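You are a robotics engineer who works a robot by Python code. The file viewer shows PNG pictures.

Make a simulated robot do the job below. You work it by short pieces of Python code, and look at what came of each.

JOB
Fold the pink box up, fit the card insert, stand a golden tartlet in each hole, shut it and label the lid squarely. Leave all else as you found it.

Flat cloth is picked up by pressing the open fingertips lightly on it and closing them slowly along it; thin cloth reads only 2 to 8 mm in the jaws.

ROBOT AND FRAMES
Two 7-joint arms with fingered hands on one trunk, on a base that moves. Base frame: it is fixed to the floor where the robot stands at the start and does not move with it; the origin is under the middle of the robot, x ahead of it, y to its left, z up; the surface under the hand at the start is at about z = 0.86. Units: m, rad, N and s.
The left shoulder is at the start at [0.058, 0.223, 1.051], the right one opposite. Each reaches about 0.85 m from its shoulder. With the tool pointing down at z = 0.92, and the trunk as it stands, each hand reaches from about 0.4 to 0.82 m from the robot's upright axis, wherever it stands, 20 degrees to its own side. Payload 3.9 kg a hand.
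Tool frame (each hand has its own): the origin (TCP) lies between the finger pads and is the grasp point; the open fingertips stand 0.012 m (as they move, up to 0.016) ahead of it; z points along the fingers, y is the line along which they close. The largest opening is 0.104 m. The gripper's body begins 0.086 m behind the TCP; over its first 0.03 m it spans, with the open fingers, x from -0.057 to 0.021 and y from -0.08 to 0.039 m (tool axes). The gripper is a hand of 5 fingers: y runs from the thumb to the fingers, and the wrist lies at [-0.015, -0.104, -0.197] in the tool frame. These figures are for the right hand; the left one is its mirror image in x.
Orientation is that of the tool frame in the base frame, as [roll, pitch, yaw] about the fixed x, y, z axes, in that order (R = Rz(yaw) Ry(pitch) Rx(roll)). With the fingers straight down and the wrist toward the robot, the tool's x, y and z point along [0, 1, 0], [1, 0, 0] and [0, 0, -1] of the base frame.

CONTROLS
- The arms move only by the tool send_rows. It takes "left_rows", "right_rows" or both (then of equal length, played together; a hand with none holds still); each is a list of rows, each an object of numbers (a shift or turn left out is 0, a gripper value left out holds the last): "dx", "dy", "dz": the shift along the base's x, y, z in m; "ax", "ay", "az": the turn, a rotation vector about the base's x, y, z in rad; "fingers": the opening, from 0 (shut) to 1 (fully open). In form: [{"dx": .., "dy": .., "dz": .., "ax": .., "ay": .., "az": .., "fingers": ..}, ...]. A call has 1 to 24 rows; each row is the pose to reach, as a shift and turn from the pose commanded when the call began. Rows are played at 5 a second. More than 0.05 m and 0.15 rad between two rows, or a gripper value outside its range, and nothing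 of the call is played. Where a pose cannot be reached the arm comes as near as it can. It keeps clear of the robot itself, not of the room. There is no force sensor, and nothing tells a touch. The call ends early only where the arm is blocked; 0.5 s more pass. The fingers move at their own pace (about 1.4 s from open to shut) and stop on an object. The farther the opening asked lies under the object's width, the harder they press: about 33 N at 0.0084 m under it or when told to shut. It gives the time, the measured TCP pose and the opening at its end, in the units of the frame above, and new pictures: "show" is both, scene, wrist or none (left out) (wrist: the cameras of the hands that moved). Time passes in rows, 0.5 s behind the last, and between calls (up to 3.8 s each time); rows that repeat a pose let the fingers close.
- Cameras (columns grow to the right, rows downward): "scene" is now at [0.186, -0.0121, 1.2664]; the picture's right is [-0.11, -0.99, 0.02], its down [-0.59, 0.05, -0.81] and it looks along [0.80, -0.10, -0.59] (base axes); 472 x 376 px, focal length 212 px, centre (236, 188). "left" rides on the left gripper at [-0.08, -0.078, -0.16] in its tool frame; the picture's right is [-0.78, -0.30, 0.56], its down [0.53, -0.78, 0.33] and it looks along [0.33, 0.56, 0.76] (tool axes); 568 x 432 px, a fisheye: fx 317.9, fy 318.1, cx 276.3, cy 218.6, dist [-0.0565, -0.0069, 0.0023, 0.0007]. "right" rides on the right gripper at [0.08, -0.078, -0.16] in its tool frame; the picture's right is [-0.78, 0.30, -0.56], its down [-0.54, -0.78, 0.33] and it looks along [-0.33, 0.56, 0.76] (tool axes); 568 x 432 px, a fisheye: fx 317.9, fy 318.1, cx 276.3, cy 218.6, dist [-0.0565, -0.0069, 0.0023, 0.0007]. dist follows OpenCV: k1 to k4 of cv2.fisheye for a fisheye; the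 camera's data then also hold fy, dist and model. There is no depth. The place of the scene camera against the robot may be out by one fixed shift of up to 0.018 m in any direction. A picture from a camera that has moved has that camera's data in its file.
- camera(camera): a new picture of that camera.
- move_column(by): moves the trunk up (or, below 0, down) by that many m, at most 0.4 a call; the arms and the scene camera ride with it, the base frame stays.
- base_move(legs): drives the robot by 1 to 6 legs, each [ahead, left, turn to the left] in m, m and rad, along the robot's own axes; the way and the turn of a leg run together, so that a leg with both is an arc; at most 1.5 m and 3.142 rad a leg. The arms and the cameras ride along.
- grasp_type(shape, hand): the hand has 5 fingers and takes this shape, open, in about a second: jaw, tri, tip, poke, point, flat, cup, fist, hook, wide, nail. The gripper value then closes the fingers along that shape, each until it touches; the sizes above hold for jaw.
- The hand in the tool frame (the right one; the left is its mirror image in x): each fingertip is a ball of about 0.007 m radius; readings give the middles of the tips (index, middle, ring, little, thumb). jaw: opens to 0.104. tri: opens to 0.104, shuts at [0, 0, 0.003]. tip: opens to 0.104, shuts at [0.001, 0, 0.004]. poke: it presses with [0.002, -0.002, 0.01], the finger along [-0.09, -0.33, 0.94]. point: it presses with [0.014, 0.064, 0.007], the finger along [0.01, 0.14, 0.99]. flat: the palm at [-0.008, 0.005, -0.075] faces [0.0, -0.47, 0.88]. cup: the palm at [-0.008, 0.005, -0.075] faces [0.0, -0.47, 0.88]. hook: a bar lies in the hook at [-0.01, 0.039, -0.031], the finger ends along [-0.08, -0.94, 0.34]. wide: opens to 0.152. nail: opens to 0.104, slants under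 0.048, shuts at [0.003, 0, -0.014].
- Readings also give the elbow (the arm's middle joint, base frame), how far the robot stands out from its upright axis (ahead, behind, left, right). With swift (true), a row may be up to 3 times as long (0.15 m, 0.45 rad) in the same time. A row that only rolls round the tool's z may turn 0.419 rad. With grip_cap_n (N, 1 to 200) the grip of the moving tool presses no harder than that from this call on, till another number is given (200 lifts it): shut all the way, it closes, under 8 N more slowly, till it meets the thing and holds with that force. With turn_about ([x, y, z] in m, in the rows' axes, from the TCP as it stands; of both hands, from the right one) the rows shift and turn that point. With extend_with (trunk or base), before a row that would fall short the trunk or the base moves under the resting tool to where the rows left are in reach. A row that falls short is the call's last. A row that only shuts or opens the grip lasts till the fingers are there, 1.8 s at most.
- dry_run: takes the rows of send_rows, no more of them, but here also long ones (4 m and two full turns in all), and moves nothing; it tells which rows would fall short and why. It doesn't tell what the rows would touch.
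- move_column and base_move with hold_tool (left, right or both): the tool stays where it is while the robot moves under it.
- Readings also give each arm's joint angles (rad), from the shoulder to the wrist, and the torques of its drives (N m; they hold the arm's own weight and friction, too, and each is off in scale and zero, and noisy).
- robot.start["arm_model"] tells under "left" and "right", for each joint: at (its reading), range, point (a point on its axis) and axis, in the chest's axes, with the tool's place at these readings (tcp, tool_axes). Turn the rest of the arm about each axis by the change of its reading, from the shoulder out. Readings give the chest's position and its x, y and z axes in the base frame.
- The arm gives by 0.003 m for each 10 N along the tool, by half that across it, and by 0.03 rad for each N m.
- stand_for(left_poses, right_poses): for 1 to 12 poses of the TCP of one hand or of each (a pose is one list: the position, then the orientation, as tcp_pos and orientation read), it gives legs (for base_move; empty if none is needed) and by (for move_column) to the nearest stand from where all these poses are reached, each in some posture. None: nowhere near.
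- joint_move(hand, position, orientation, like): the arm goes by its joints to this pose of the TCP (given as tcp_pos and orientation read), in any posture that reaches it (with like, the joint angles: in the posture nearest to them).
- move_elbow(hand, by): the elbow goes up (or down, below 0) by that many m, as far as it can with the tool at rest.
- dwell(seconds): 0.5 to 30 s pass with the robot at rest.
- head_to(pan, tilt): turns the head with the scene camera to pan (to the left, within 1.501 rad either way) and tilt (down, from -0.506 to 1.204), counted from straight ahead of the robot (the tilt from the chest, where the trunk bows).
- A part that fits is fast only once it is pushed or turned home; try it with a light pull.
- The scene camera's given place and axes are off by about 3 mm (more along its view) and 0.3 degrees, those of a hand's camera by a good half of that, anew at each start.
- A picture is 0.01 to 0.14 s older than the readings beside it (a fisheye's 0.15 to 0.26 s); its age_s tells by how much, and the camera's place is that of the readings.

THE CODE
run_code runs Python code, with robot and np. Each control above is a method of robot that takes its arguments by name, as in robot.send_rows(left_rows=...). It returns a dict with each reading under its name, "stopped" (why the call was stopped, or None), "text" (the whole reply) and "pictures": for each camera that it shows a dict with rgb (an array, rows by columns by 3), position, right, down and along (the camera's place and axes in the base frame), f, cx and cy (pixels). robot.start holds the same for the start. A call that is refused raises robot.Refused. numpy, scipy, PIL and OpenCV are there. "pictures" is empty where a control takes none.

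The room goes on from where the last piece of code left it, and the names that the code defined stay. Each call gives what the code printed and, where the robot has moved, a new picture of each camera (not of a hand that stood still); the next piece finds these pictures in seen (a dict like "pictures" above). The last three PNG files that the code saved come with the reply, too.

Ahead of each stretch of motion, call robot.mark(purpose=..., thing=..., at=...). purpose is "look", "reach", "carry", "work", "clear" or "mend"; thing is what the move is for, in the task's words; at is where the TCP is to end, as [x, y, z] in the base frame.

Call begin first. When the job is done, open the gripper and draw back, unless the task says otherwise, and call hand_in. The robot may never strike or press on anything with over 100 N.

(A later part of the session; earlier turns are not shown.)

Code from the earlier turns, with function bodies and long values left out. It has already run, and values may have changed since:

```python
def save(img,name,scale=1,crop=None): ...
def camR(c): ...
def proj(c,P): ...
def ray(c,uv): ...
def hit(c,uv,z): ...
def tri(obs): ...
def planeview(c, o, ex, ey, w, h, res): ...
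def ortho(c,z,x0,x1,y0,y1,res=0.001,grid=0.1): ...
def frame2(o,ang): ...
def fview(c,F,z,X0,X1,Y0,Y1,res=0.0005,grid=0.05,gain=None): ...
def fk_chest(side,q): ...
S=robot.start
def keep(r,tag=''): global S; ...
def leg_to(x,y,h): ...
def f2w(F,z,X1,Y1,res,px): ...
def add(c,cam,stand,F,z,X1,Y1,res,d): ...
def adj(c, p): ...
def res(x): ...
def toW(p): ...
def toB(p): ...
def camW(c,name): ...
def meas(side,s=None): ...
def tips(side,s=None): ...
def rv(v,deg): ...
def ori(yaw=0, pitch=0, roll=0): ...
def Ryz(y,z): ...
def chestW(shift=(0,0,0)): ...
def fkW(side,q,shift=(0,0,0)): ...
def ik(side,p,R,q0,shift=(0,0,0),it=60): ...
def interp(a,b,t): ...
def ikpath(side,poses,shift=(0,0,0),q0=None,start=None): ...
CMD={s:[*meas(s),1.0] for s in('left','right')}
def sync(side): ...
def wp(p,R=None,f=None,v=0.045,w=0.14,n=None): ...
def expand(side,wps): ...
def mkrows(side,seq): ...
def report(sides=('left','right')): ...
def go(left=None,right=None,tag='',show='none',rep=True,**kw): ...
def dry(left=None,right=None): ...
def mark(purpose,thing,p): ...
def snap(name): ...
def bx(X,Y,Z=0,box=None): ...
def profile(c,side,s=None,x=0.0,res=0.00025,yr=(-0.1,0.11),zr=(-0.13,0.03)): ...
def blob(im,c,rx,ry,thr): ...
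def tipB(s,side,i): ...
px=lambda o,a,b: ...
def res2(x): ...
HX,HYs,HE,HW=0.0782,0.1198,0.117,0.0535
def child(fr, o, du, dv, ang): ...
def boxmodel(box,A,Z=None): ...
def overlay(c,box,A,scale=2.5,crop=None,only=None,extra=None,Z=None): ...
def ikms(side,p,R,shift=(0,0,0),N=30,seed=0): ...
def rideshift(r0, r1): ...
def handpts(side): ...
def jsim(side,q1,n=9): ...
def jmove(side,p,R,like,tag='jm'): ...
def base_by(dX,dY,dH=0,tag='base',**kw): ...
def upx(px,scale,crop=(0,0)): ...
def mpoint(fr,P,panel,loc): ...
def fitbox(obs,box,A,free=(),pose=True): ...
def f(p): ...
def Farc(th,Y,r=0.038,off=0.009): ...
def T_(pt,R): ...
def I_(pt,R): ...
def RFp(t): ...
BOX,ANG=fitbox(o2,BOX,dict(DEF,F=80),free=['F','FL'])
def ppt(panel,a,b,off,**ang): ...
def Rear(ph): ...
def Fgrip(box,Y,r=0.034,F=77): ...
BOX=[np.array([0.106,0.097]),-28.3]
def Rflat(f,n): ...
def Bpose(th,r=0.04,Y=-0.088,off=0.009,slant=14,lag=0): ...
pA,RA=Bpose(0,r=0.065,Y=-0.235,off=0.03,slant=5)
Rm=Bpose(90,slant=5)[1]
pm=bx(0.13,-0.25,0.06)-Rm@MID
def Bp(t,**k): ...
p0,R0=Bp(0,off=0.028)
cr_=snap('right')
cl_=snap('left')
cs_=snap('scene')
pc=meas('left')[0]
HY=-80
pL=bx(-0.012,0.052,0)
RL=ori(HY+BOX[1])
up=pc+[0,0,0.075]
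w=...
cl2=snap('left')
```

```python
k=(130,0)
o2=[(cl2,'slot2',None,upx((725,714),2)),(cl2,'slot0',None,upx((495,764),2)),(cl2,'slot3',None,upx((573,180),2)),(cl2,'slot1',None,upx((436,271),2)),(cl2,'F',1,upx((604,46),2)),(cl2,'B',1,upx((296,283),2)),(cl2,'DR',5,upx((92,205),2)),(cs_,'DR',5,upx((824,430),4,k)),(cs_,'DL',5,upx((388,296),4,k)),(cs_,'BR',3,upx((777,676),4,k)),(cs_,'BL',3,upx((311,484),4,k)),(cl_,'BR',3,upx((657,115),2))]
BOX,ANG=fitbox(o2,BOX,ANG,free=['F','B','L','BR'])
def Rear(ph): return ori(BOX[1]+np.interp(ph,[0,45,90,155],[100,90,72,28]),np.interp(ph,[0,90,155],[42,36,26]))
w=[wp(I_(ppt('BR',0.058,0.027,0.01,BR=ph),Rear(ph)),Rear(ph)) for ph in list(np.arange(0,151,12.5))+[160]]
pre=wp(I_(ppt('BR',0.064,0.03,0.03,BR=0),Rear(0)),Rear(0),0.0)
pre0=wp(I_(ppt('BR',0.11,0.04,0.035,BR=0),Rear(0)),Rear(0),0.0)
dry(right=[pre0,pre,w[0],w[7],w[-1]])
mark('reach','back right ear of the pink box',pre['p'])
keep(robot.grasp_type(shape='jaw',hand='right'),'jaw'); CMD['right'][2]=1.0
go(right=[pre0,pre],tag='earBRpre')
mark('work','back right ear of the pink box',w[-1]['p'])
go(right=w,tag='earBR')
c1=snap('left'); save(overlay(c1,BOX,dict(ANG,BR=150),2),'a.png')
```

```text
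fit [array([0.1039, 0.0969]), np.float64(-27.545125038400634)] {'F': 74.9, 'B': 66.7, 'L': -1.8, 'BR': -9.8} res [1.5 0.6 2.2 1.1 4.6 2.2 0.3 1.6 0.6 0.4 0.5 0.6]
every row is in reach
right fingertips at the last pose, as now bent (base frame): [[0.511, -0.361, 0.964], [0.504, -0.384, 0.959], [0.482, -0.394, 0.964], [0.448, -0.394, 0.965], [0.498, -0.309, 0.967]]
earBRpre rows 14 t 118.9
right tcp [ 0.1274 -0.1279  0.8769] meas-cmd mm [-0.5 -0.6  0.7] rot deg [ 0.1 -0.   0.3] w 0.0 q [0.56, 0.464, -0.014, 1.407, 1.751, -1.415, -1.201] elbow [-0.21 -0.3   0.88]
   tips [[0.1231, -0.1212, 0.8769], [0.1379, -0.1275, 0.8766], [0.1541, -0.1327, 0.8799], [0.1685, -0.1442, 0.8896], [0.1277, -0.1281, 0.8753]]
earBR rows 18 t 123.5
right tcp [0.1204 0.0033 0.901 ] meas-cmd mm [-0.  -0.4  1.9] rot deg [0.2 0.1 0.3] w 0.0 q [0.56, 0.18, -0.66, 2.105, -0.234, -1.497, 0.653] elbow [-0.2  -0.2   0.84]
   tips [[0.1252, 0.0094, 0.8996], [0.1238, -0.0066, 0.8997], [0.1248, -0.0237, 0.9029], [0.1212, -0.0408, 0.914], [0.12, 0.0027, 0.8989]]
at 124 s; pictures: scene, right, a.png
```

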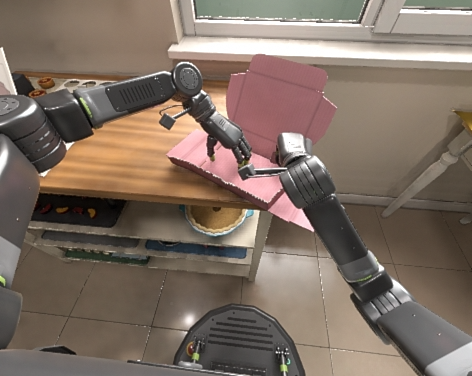

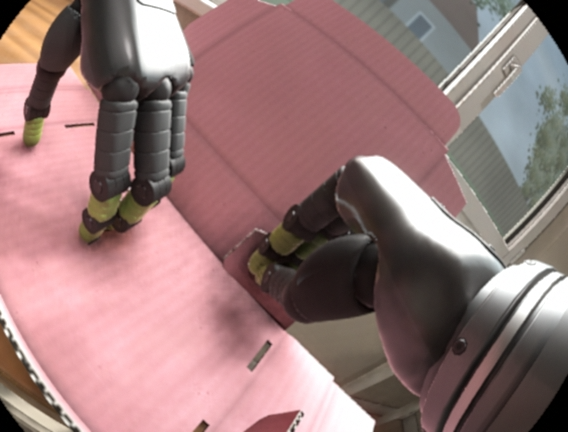

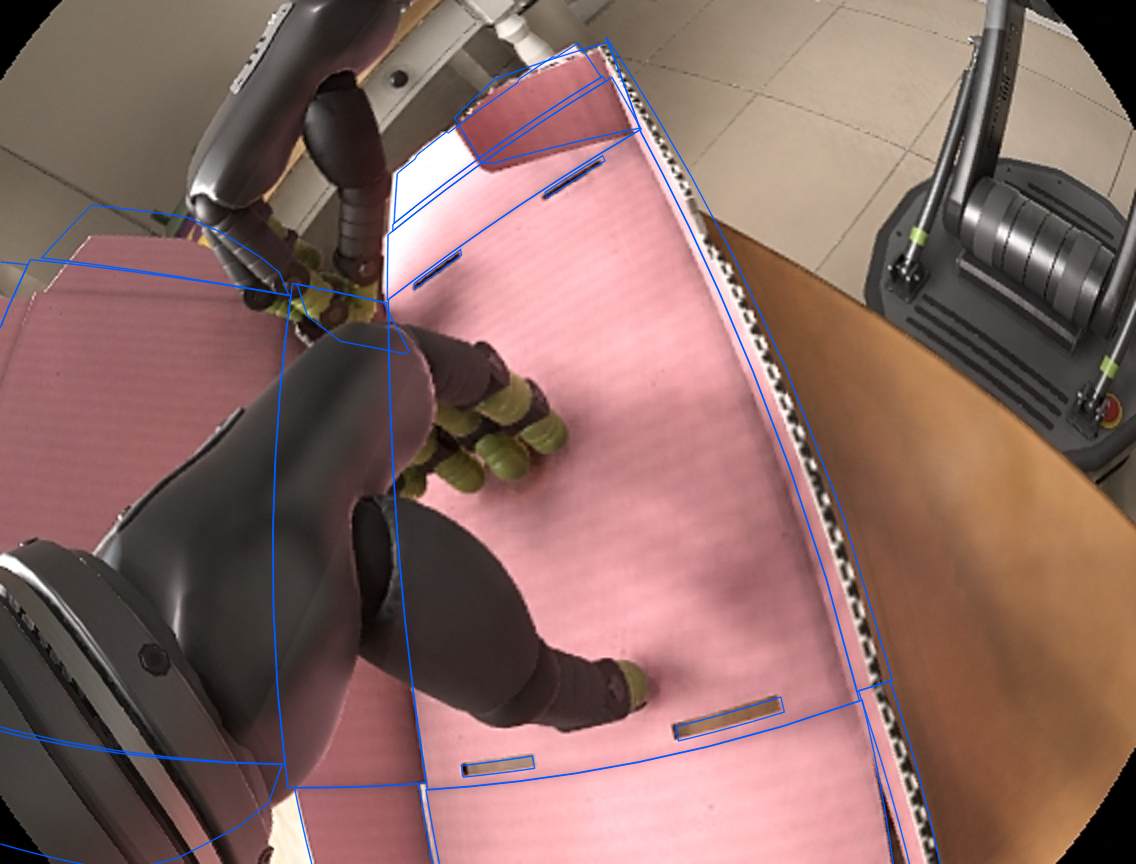

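```python
def sz(s,z,X=-0.005,side='R'):
    sg=-1 if side=='R' else 1
    return bx(X,sg*(HYs-s),z)
def chain(t0,psi,rho=0.038,rt=0.036,off=0.0095):
    a=np.radians(t0); u0=np.array([-np.cos(a),np.sin(a)]); n0=np.array([np.sin(a),np.cos(a)])
    h1=np.array([0,0.001])+0.0543*u0; b=a+np.radians(psi/2); h2=h1+0.0063*np.array([-np.cos(b),np.sin(b)])
    c=a+np.radians(psi); u2=np.array([-np.cos(c),np.sin(c)]); n2=np.array([np.sin(c),np.cos(c)])
    return np.array([0,0.001])+rt*u0-off*n0, h2+rho*u2-off*n2
def handfrom(th,ft,side='R',X=-0.005,d=None,pitch=None,anchor=None):
    v=ft-th; pit=np.degrees(np.arctan2(v[1],v[0])) if pitch is None else pitch
    dd=np.linalg.norm(v) if d is None else d
    e=np.array([np.cos(np.radians(pit)),np.sin(np.radians(pit))])
    mid=(th+ft)/2 if anchor is None else (ft-e*dd/2 if anchor=='f' else th+e*dd/2)
    R=ori(BOX[1]+(90 if side=='R' else -90),pit)
    return wp(sz(mid[0],mid[1],X,side)-R[:,2]*0.0035,R,float(np.clip((dd-0.0135)/0.105,0,1)))
DD=0.065
def stageA(side='R',X=-0.005):
    w=[handfrom(*chain(t,0.9*t),side,X,d=DD,pitch=100,anchor='f') for t in (0,8,16,24,32,40,48)]
    w+=[handfrom(*chain(t,p),side,X,d=DD,anchor='t') for t,p in((56,44),(64,42),(72,40),(80,40),(88,40),(93,42))]
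    return w
wA=stageA()
w=[wp(I_(ppt('BR',0.058,0.027,o,BR=ph),Rear(ph)),Rear(ph)) for ph,o in ((140,0.01),(120,0.01),(100,0.01),(82,0.012),(70,0.025))]
th,ft=chain(0,0)
out1=handfrom(th,np.array([-0.13,0.07]),d=DD,pitch=60,anchor='f'); out2=handfrom(th,np.array([-0.15,0.0]),d=DD,pitch=88,anchor='f'); out3=handfrom(th,np.array([-0.135,-0.028]),d=DD,pitch=100,anchor='f'); out4=handfrom(th,ft+[0,-0.014],d=DD,pitch=100,anchor='f')
dry(right=[w[-1],out1,out2,out3,out4,wA[6],wA[-1]])
mark('reach','right side wall of the pink box',out4['p'])
go(right=w+[out1,out2,out3,out4],tag='SRpre')
ANG['BR']=82
cl_=snap('left'); cs_=snap('scene'); cr_=snap('right')
save(overlay(cl_,BOX,ANG,4,(150,0,350,170)),'a.png'); save(overlay(cs_,BOX,ANG,6,(200,100,400,270)),'b.png')
```

```text
every row is in reach
right fingertips at the last pose, as now bent (base frame): [[0.393, -0.265, 0.931], [0.396, -0.281, 0.93], [0.401, -0.297, 0.933], [0.397, -0.315, 0.941], [0.39, -0.273, 0.928]]
SRpre rows 20 t 128.7
right tcp [-0.0003 -0.0939  0.8075] meas-cmd mm [ 0.2 -1.4  1.4] rot deg [-0.3  0.1  0.1] w 0.0504 q [0.106, 0.124, 0.147, 1.155, 2.548, -1.656, -2.025] elbow [-0.34 -0.2   0.8 ]
   tips [[-0.0066, -0.0915, 0.8395], [0.0086, -0.1, 0.8395], [0.0212, -0.1112, 0.8401], [0.0283, -0.1286, 0.8401], [0.003, -0.085, 0.7746]]
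at 129 s; pictures: scene, right, a.png, b.png
```

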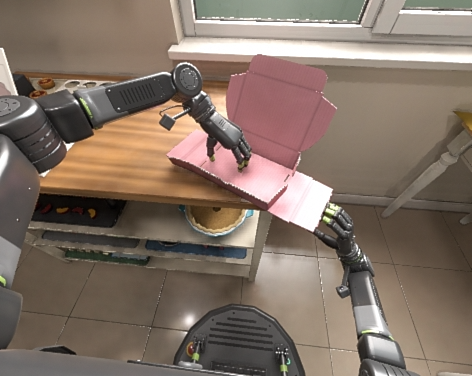

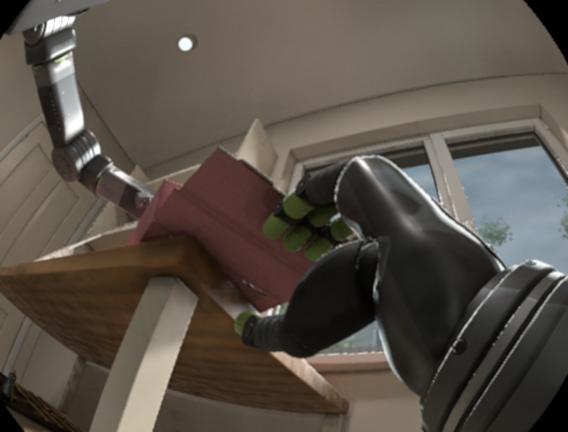

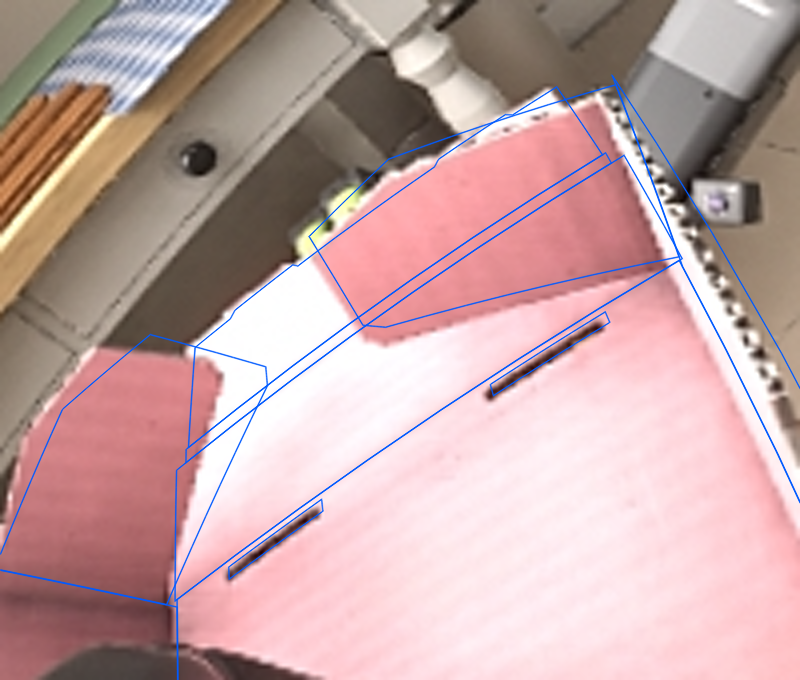

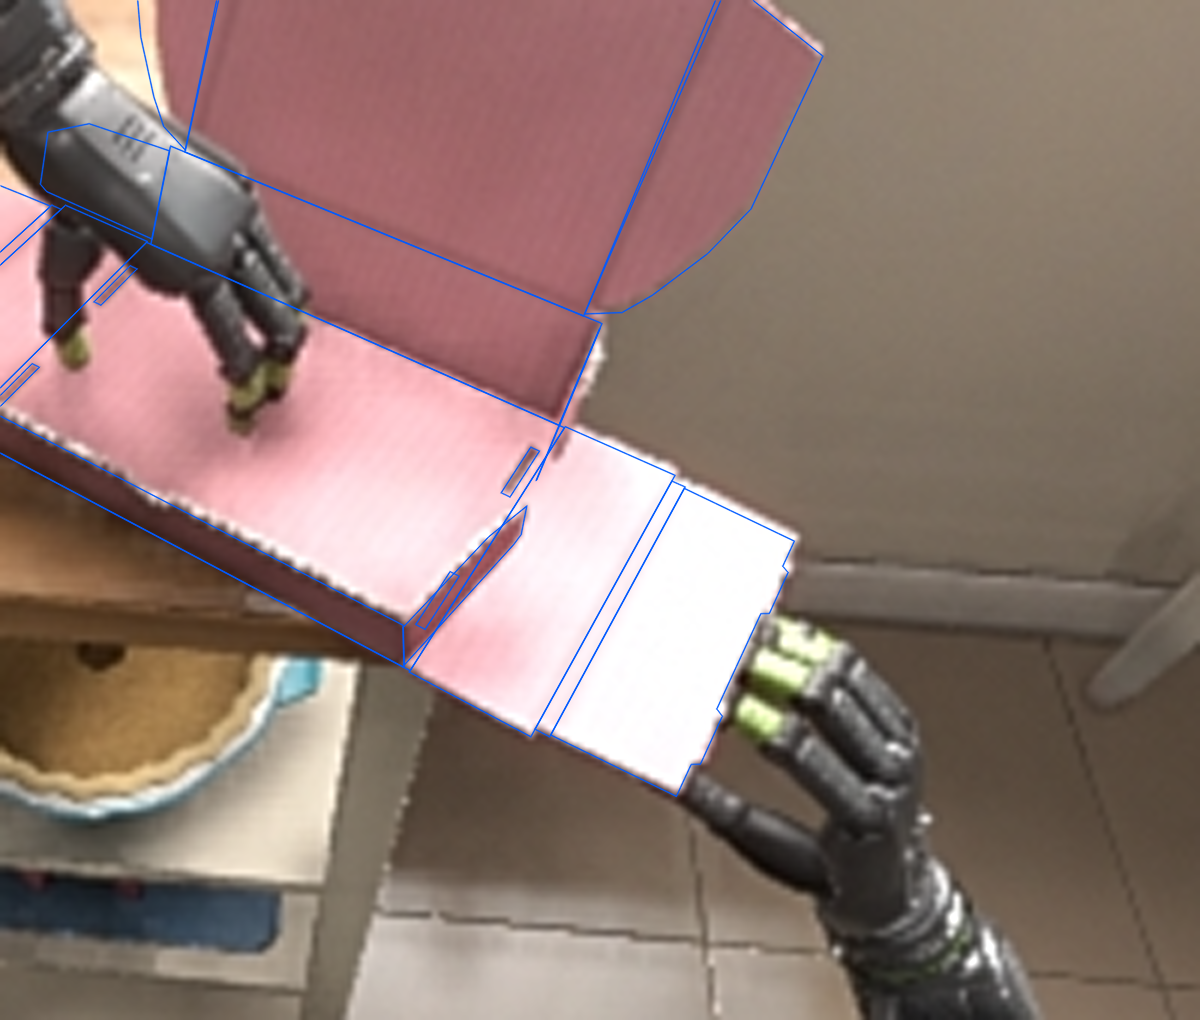

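```python
BOX=[np.array([0.105,0.097]),-27.8]; ANG.update(BR=73,F=76)
wA=stageA()
mark('work','right side wall of the pink box',wA[-1]['p'])
go(right=wA,tag='SRA')
ANG.update(SR=90,SR1=20,SR2=20,FR=90,BR=90)
cl_=snap('left'); cs_=snap('scene'); cr_=snap('right')
save(overlay(cl_,BOX,ANG,4,(130,0,370,200)),'a.png'); save(overlay(cs_,BOX,ANG,6,(200,100,400,270)),'b.png'); save(overlay(cr_,BOX,ANG,2),'c.png')
```

```text
SRA rows 13 t 131.7
right tcp [ 0.0469 -0.0026  0.9306] meas-cmd mm [-0.5 -1.   2.1] rot deg [ 0.  -0.1  0.3] w 0.0516 q [0.216, 0.532, -0.241, 2.0, 1.88, -0.677, -1.119] elbow [-0.31 -0.32  0.84]
   tips [[0.05, 0.0173, 0.9565], [0.066, 0.0107, 0.9568], [0.0786, -0.0004, 0.9591], [0.087, -0.0153, 0.967], [0.0395, -0.0144, 0.8993]]
at 132 s; pictures: scene, right, a.png, b.png, c.png
```

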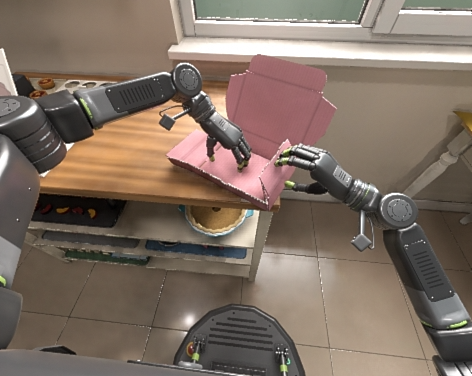

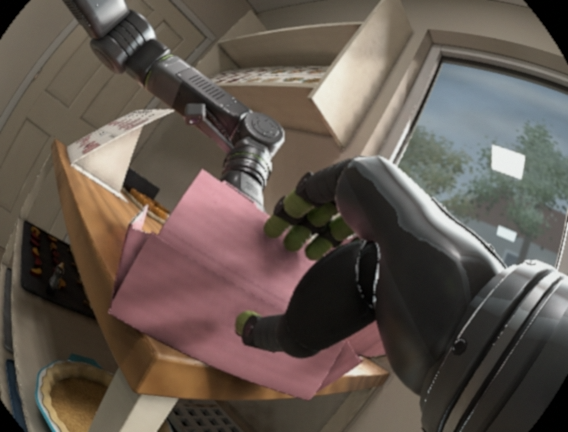

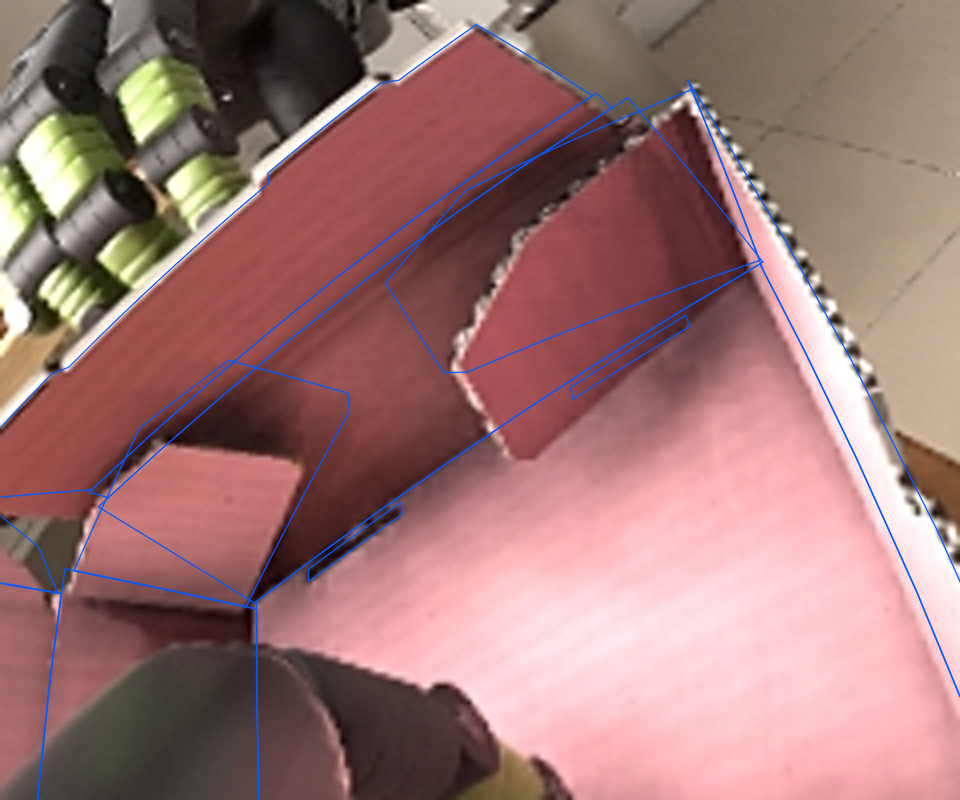

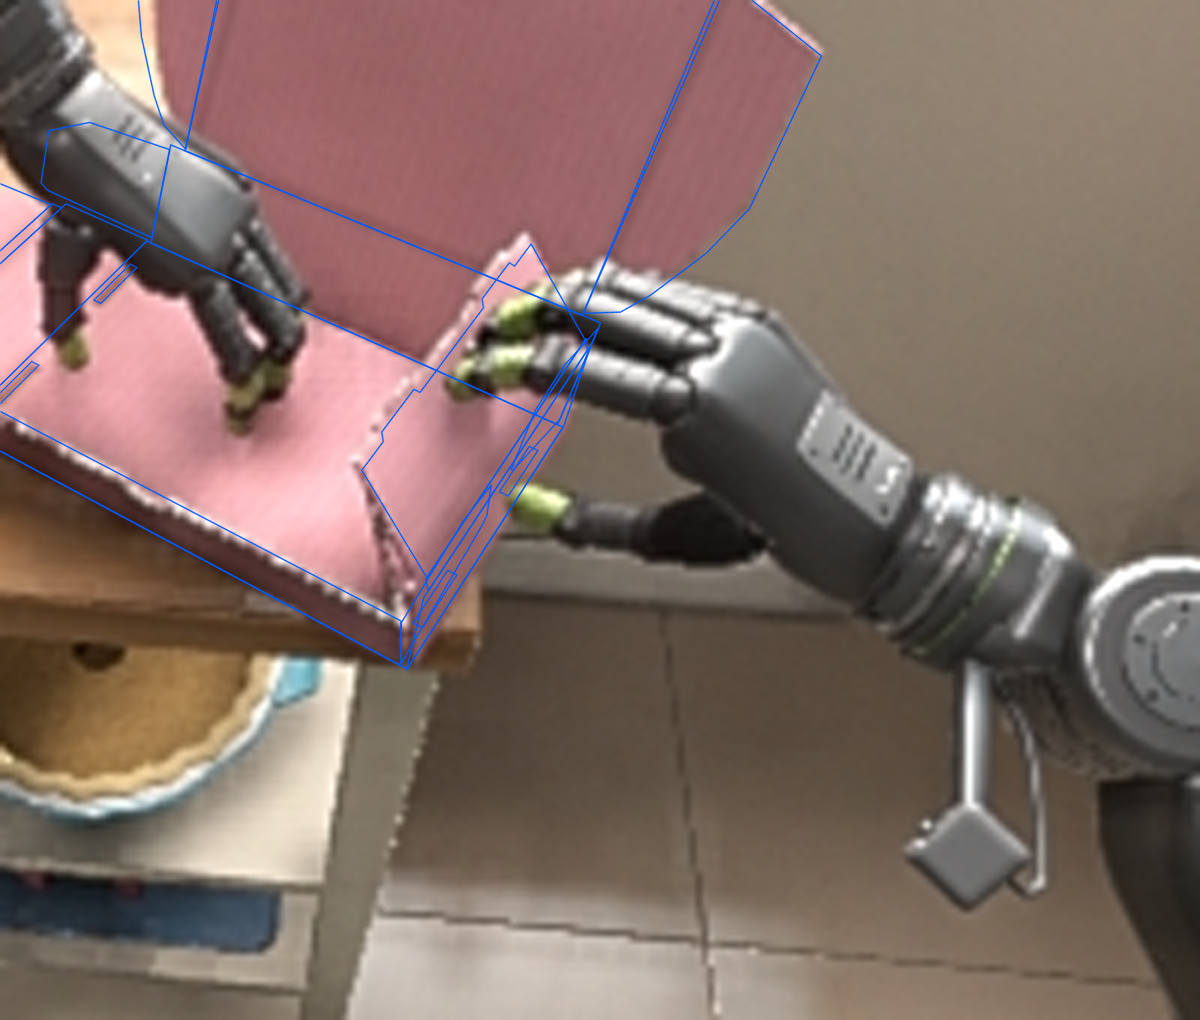

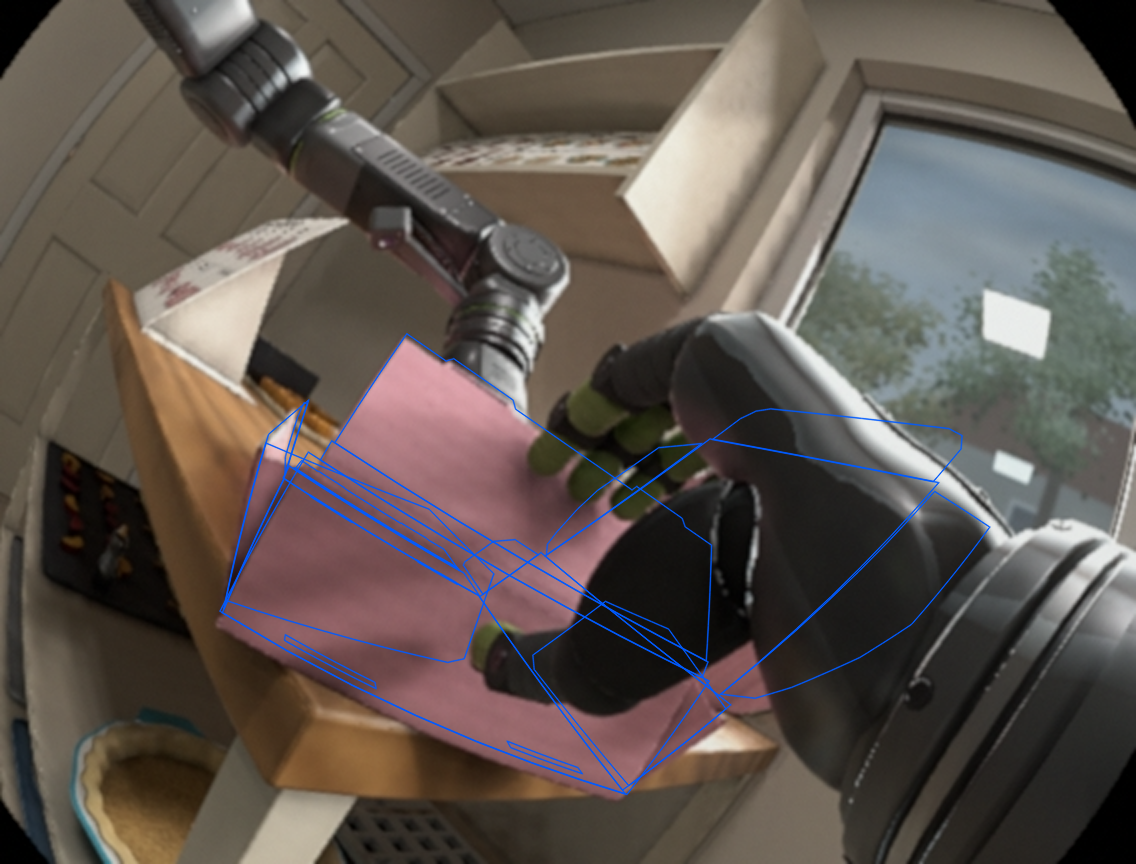

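```python
k=(130,0)
o2=[(cl_,'FR',2,upx((508,458),4,k)),(cl_,'FR',3,upx((455,368),4,k)),(cl_,'F',1,upx((693,92),4,k)),(cl_,'BR',2,upx((302,463),4,k)),(cl_,'BR',3,upx((160,440),4,k)),(cl_,'B',1,upx((62,598),4,k)),(cl_,'SR2',1,upx((476,27),4,k)),(cl_,'SR',1,upx((640,118),4,k)),(cr_,'SR',1,upx((295,463),2)),(cr_,'SR2',1,upx((408,340),2))]
_,a=fitbox(o2,BOX,ANG,free=['F','B','FR','BR','SR','SR2'],pose=False)
w=handfrom(*chain(85,42),d=DD,anchor='t')
go(right=[dict(w,n=2)],tag='SRA2')
ANG.update(SR=86,SR1=21,SR2=21)
cl_=snap('left'); cr_=snap('right')
save(overlay(cl_,BOX,ANG,4,(130,0,370,200)),'a.png'); save(overlay(cr_,BOX,ANG,2),'c.png')
```

```text
fit [array([0.105, 0.097]), -27.8] {'F': 75.1, 'B': 58.1, 'FR': 122.6, 'BR': 107.6, 'SR': 100.0, 'SR2': 5.0} res [1.3 1.7 3.5 1.8 1.2 2.2 1.3 0.2 9.1 4.6]
SRA2 rows 2 t 132.5
right tcp [ 0.0409 -0.0091  0.9302] meas-cmd mm [-2.1  0.8  1.5] rot deg [-0.1 -0.1  0.1] w 0.0509 q [0.134, 0.414, -0.136, 1.946, 2.042, -0.775, -1.347] elbow [-0.33 -0.29  0.82]
   tips [[0.0423, 0.0075, 0.9585], [0.0582, 0.0008, 0.959], [0.0707, -0.0105, 0.9608], [0.0786, -0.0263, 0.9673], [0.0356, -0.0169, 0.8973]]
at 133 s; pictures: scene, right, a.png, c.png
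```

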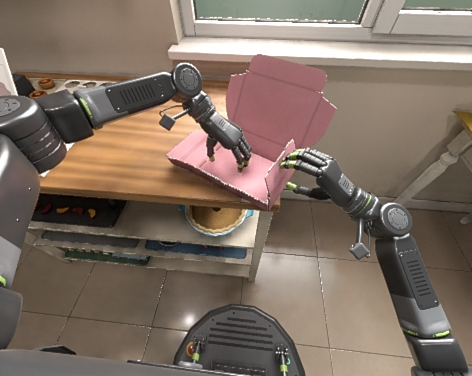

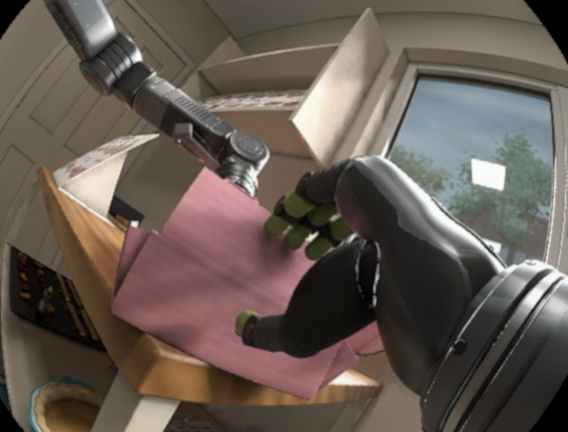

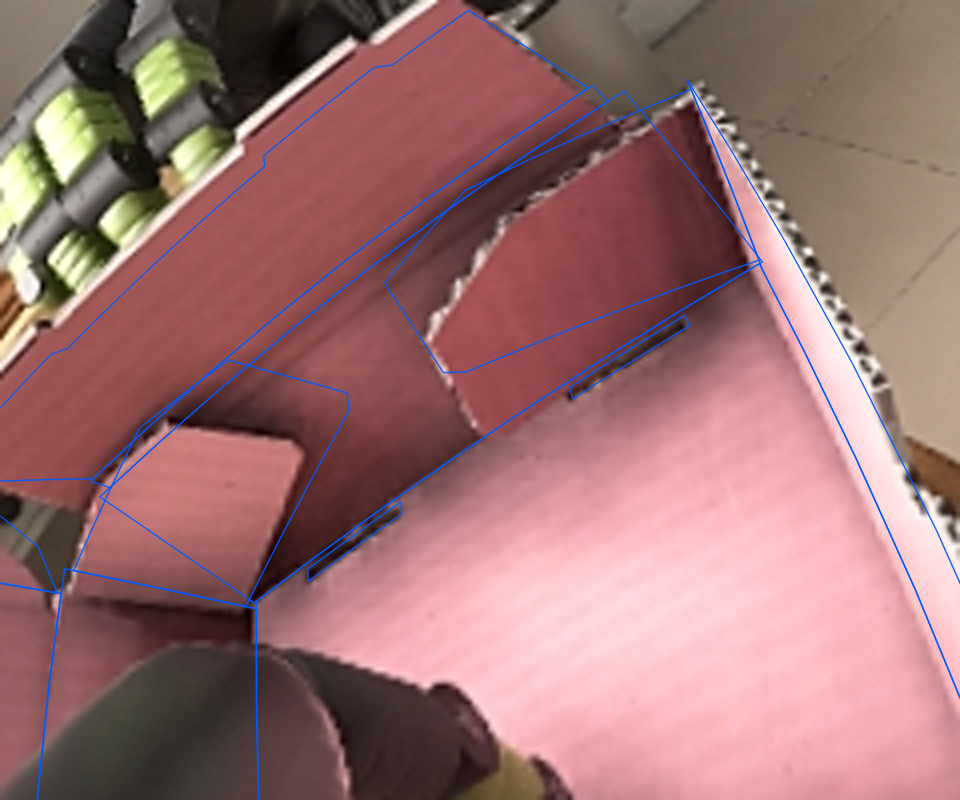

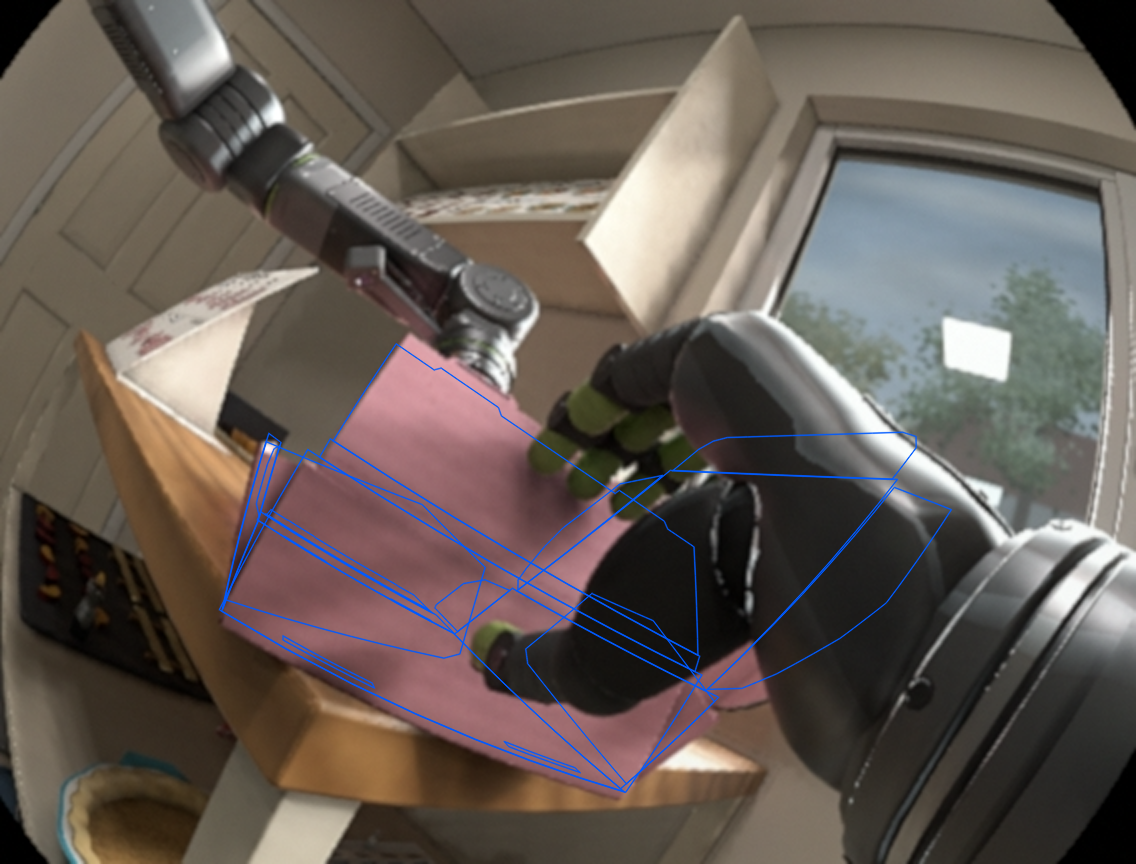

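```python
cs_=snap('scene')
def gam(c,g=0.7):
    d=dict(c); d['rgb']=(255*(c['rgb']/255.0)**g).astype(np.uint8); return d
save(gam(cl_),'a.png',8,(230,0,350,120)); save(gam(cr_),'b.png',5,(95,150,395,410)); save(cs_,'c.png',12,(240,125,330,220))
```

```text
at 133 s; pictures: a.png, b.png, c.png
```

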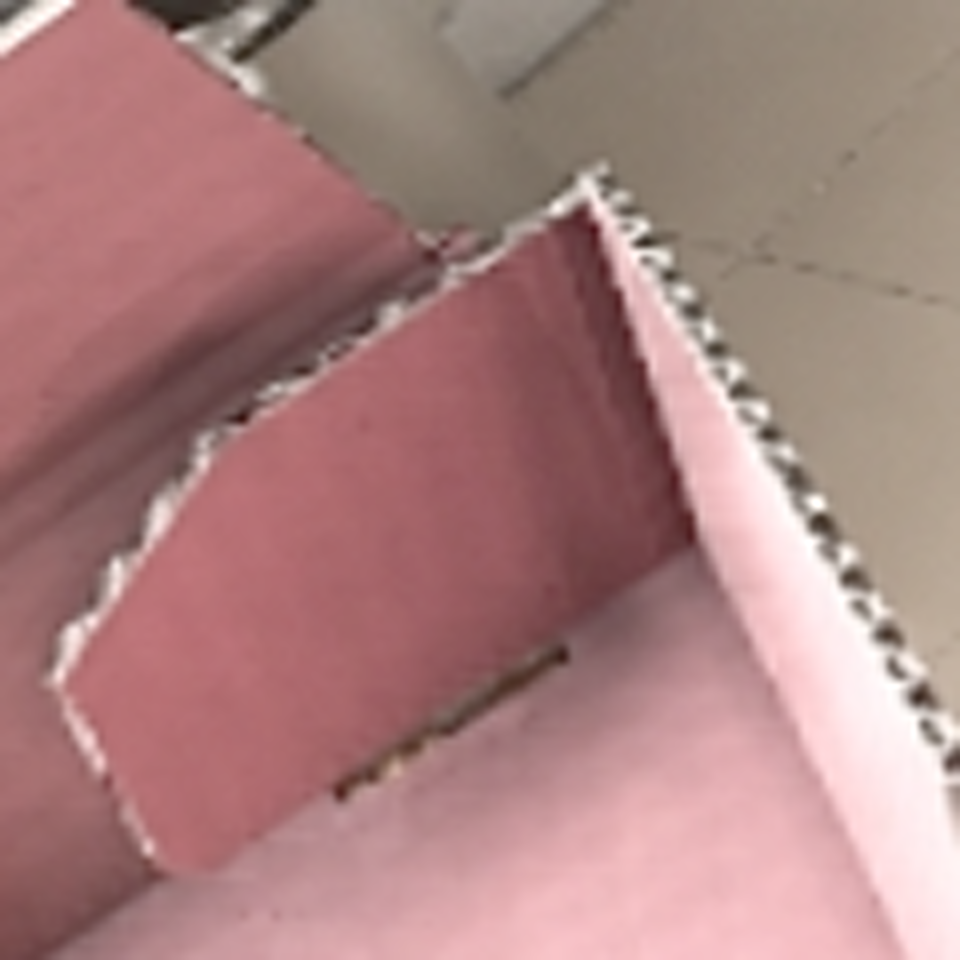

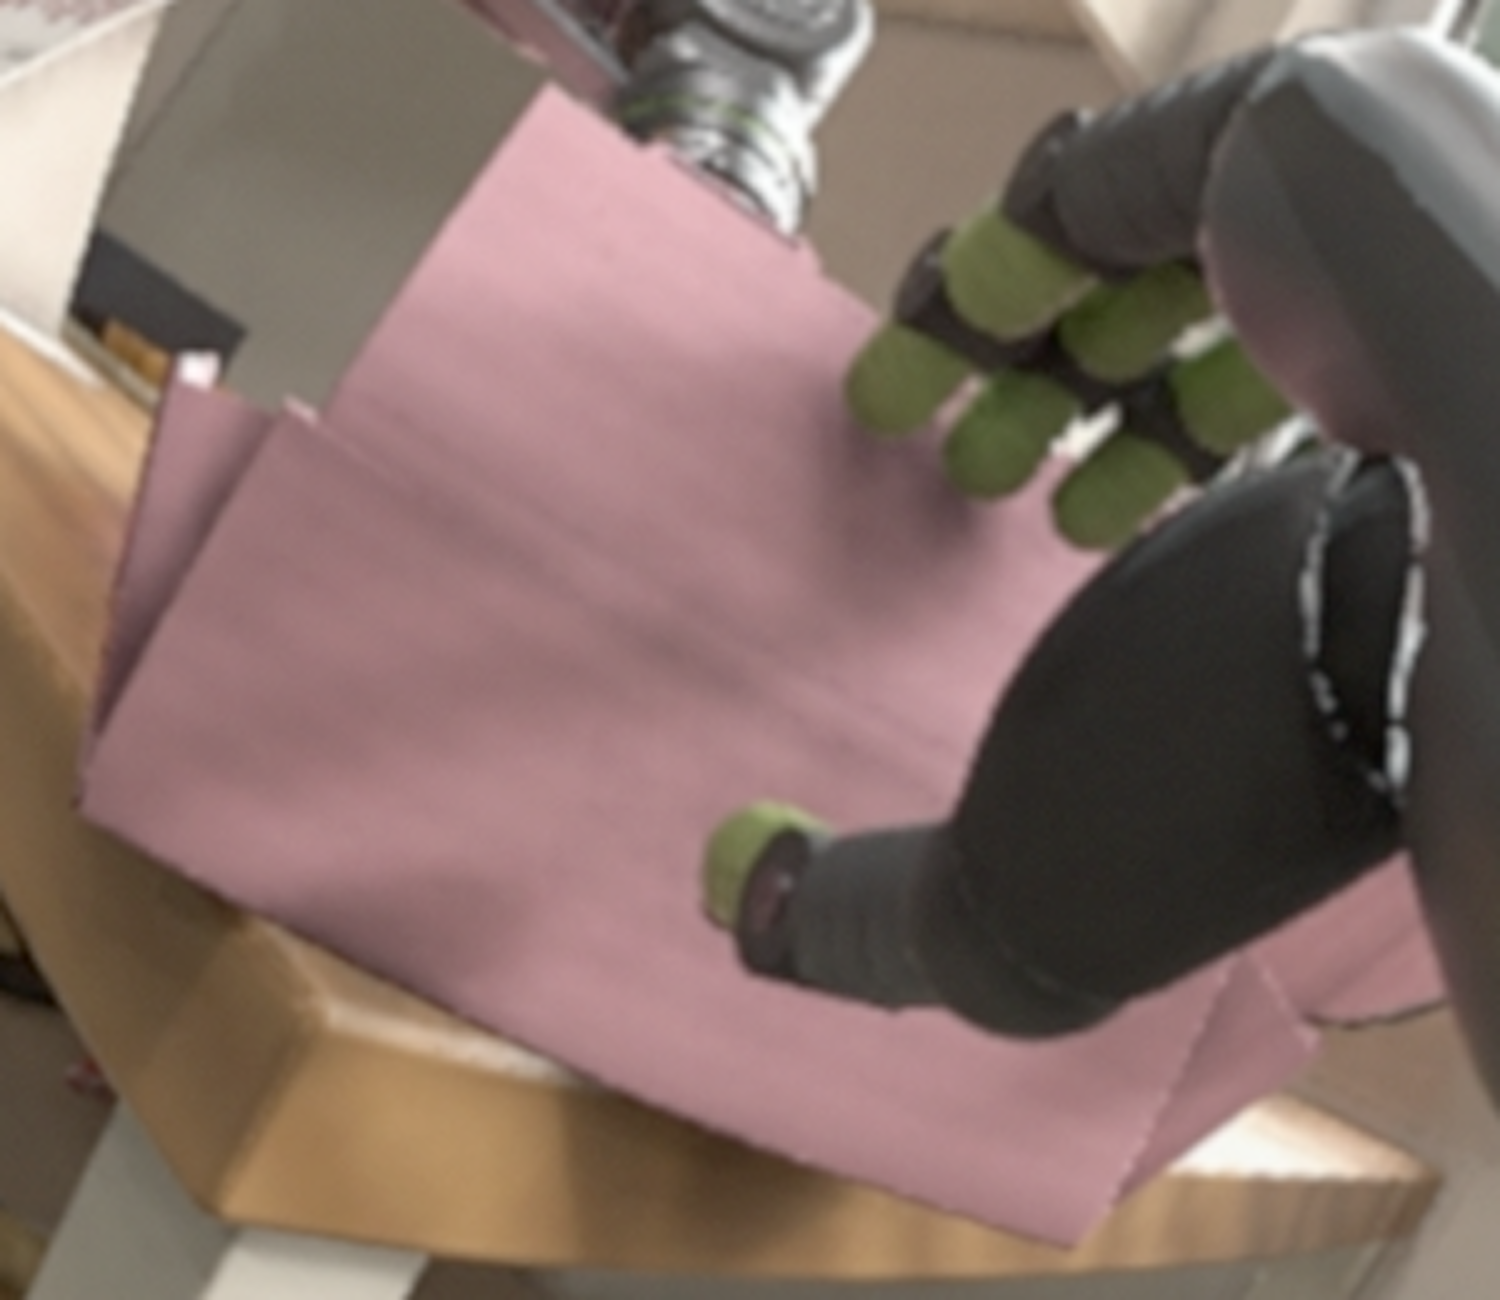

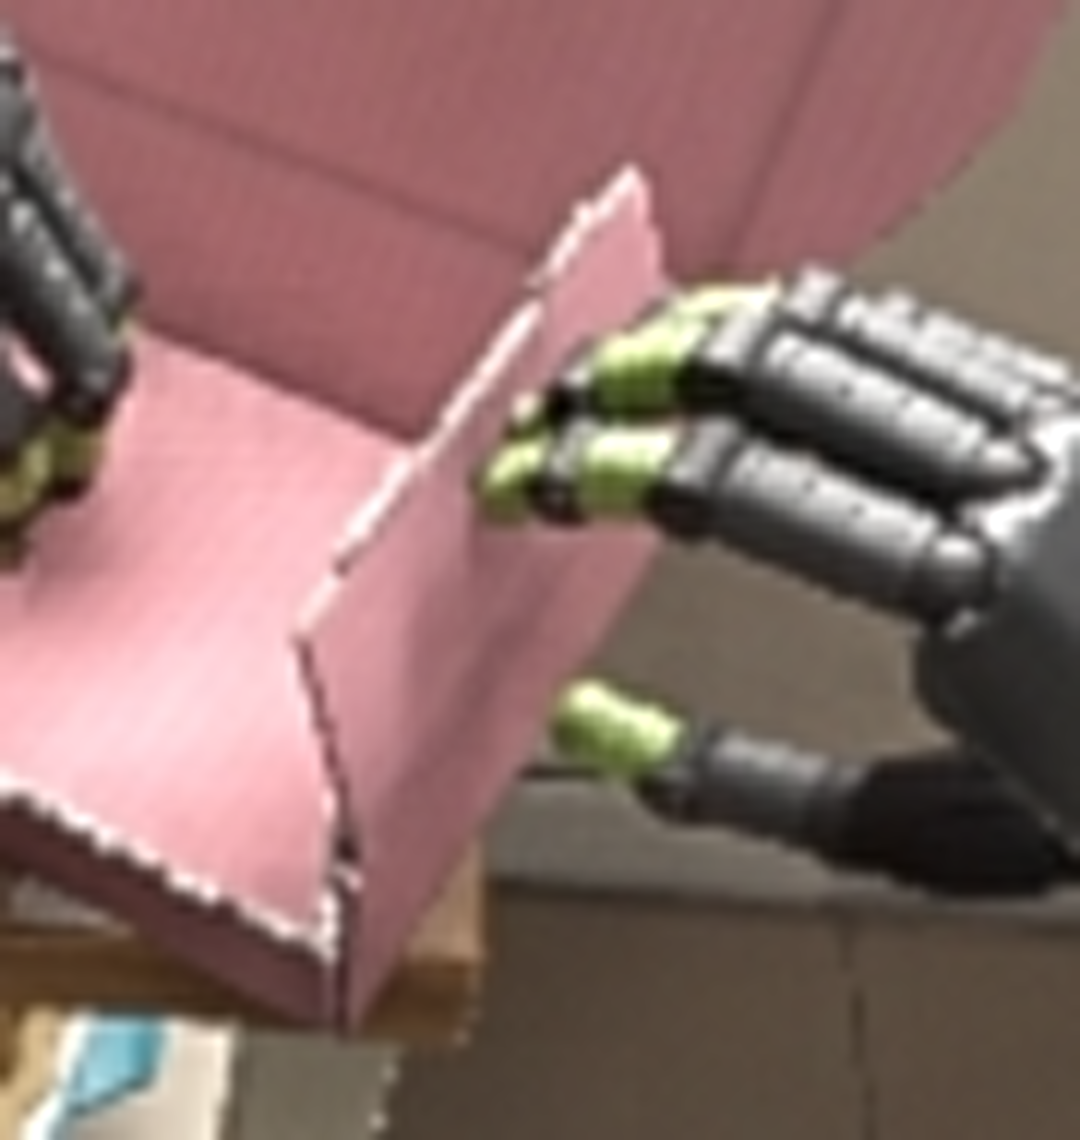

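```python
def hB(t0,psi,tt=87,rho=0.035,rt=0.036,off=0.011,offt=0.0115,side='R',X=-0.005,**k):
    return handfrom(chain(tt,0,rt=rt,off=offt)[0],chain(t0,psi,rho=rho,off=off)[1],side,X,**k)
w=[hB(84,26,d=DD,anchor='f')]+[hB(83,p,d=DD,anchor='f') for p in (34,42,50,58,66,74,82)]+[hB(85,90,d=DD-0.005,anchor='f')]
go(right=w,tag='SRB')
ANG.update(SR=87,SR1=44,SR2=44)
cl_=snap('left'); cr_=snap('right'); cs_=snap('scene')
save(overlay(gam(cl_),BOX,ANG,4,(130,0,370,200)),'a.png'); save(overlay(gam(cr_),BOX,ANG,4,(95,150,395,410)),'b.png'); save(cs_,'c.png',12,(240,125,330,220))
```

```text
SRB rows 10 t 135.2
right tcp [ 0.0485 -0.0003  0.9216] meas-cmd mm [ 0.2 -0.5  2.6] rot deg [ 0.2 -0.1  0. ] w 0.0373 q [0.501, 0.757, -0.499, 2.089, 1.429, -0.703, -0.468] elbow [-0.25 -0.38  0.91]
   tips [[0.054, 0.022, 0.9357], [0.0694, 0.0148, 0.9349], [0.0841, 0.0083, 0.9409], [0.0938, -0.0039, 0.9517], [0.0419, -0.0113, 0.9089]]
at 135 s; pictures: scene, right, a.png, b.png, c.png
```

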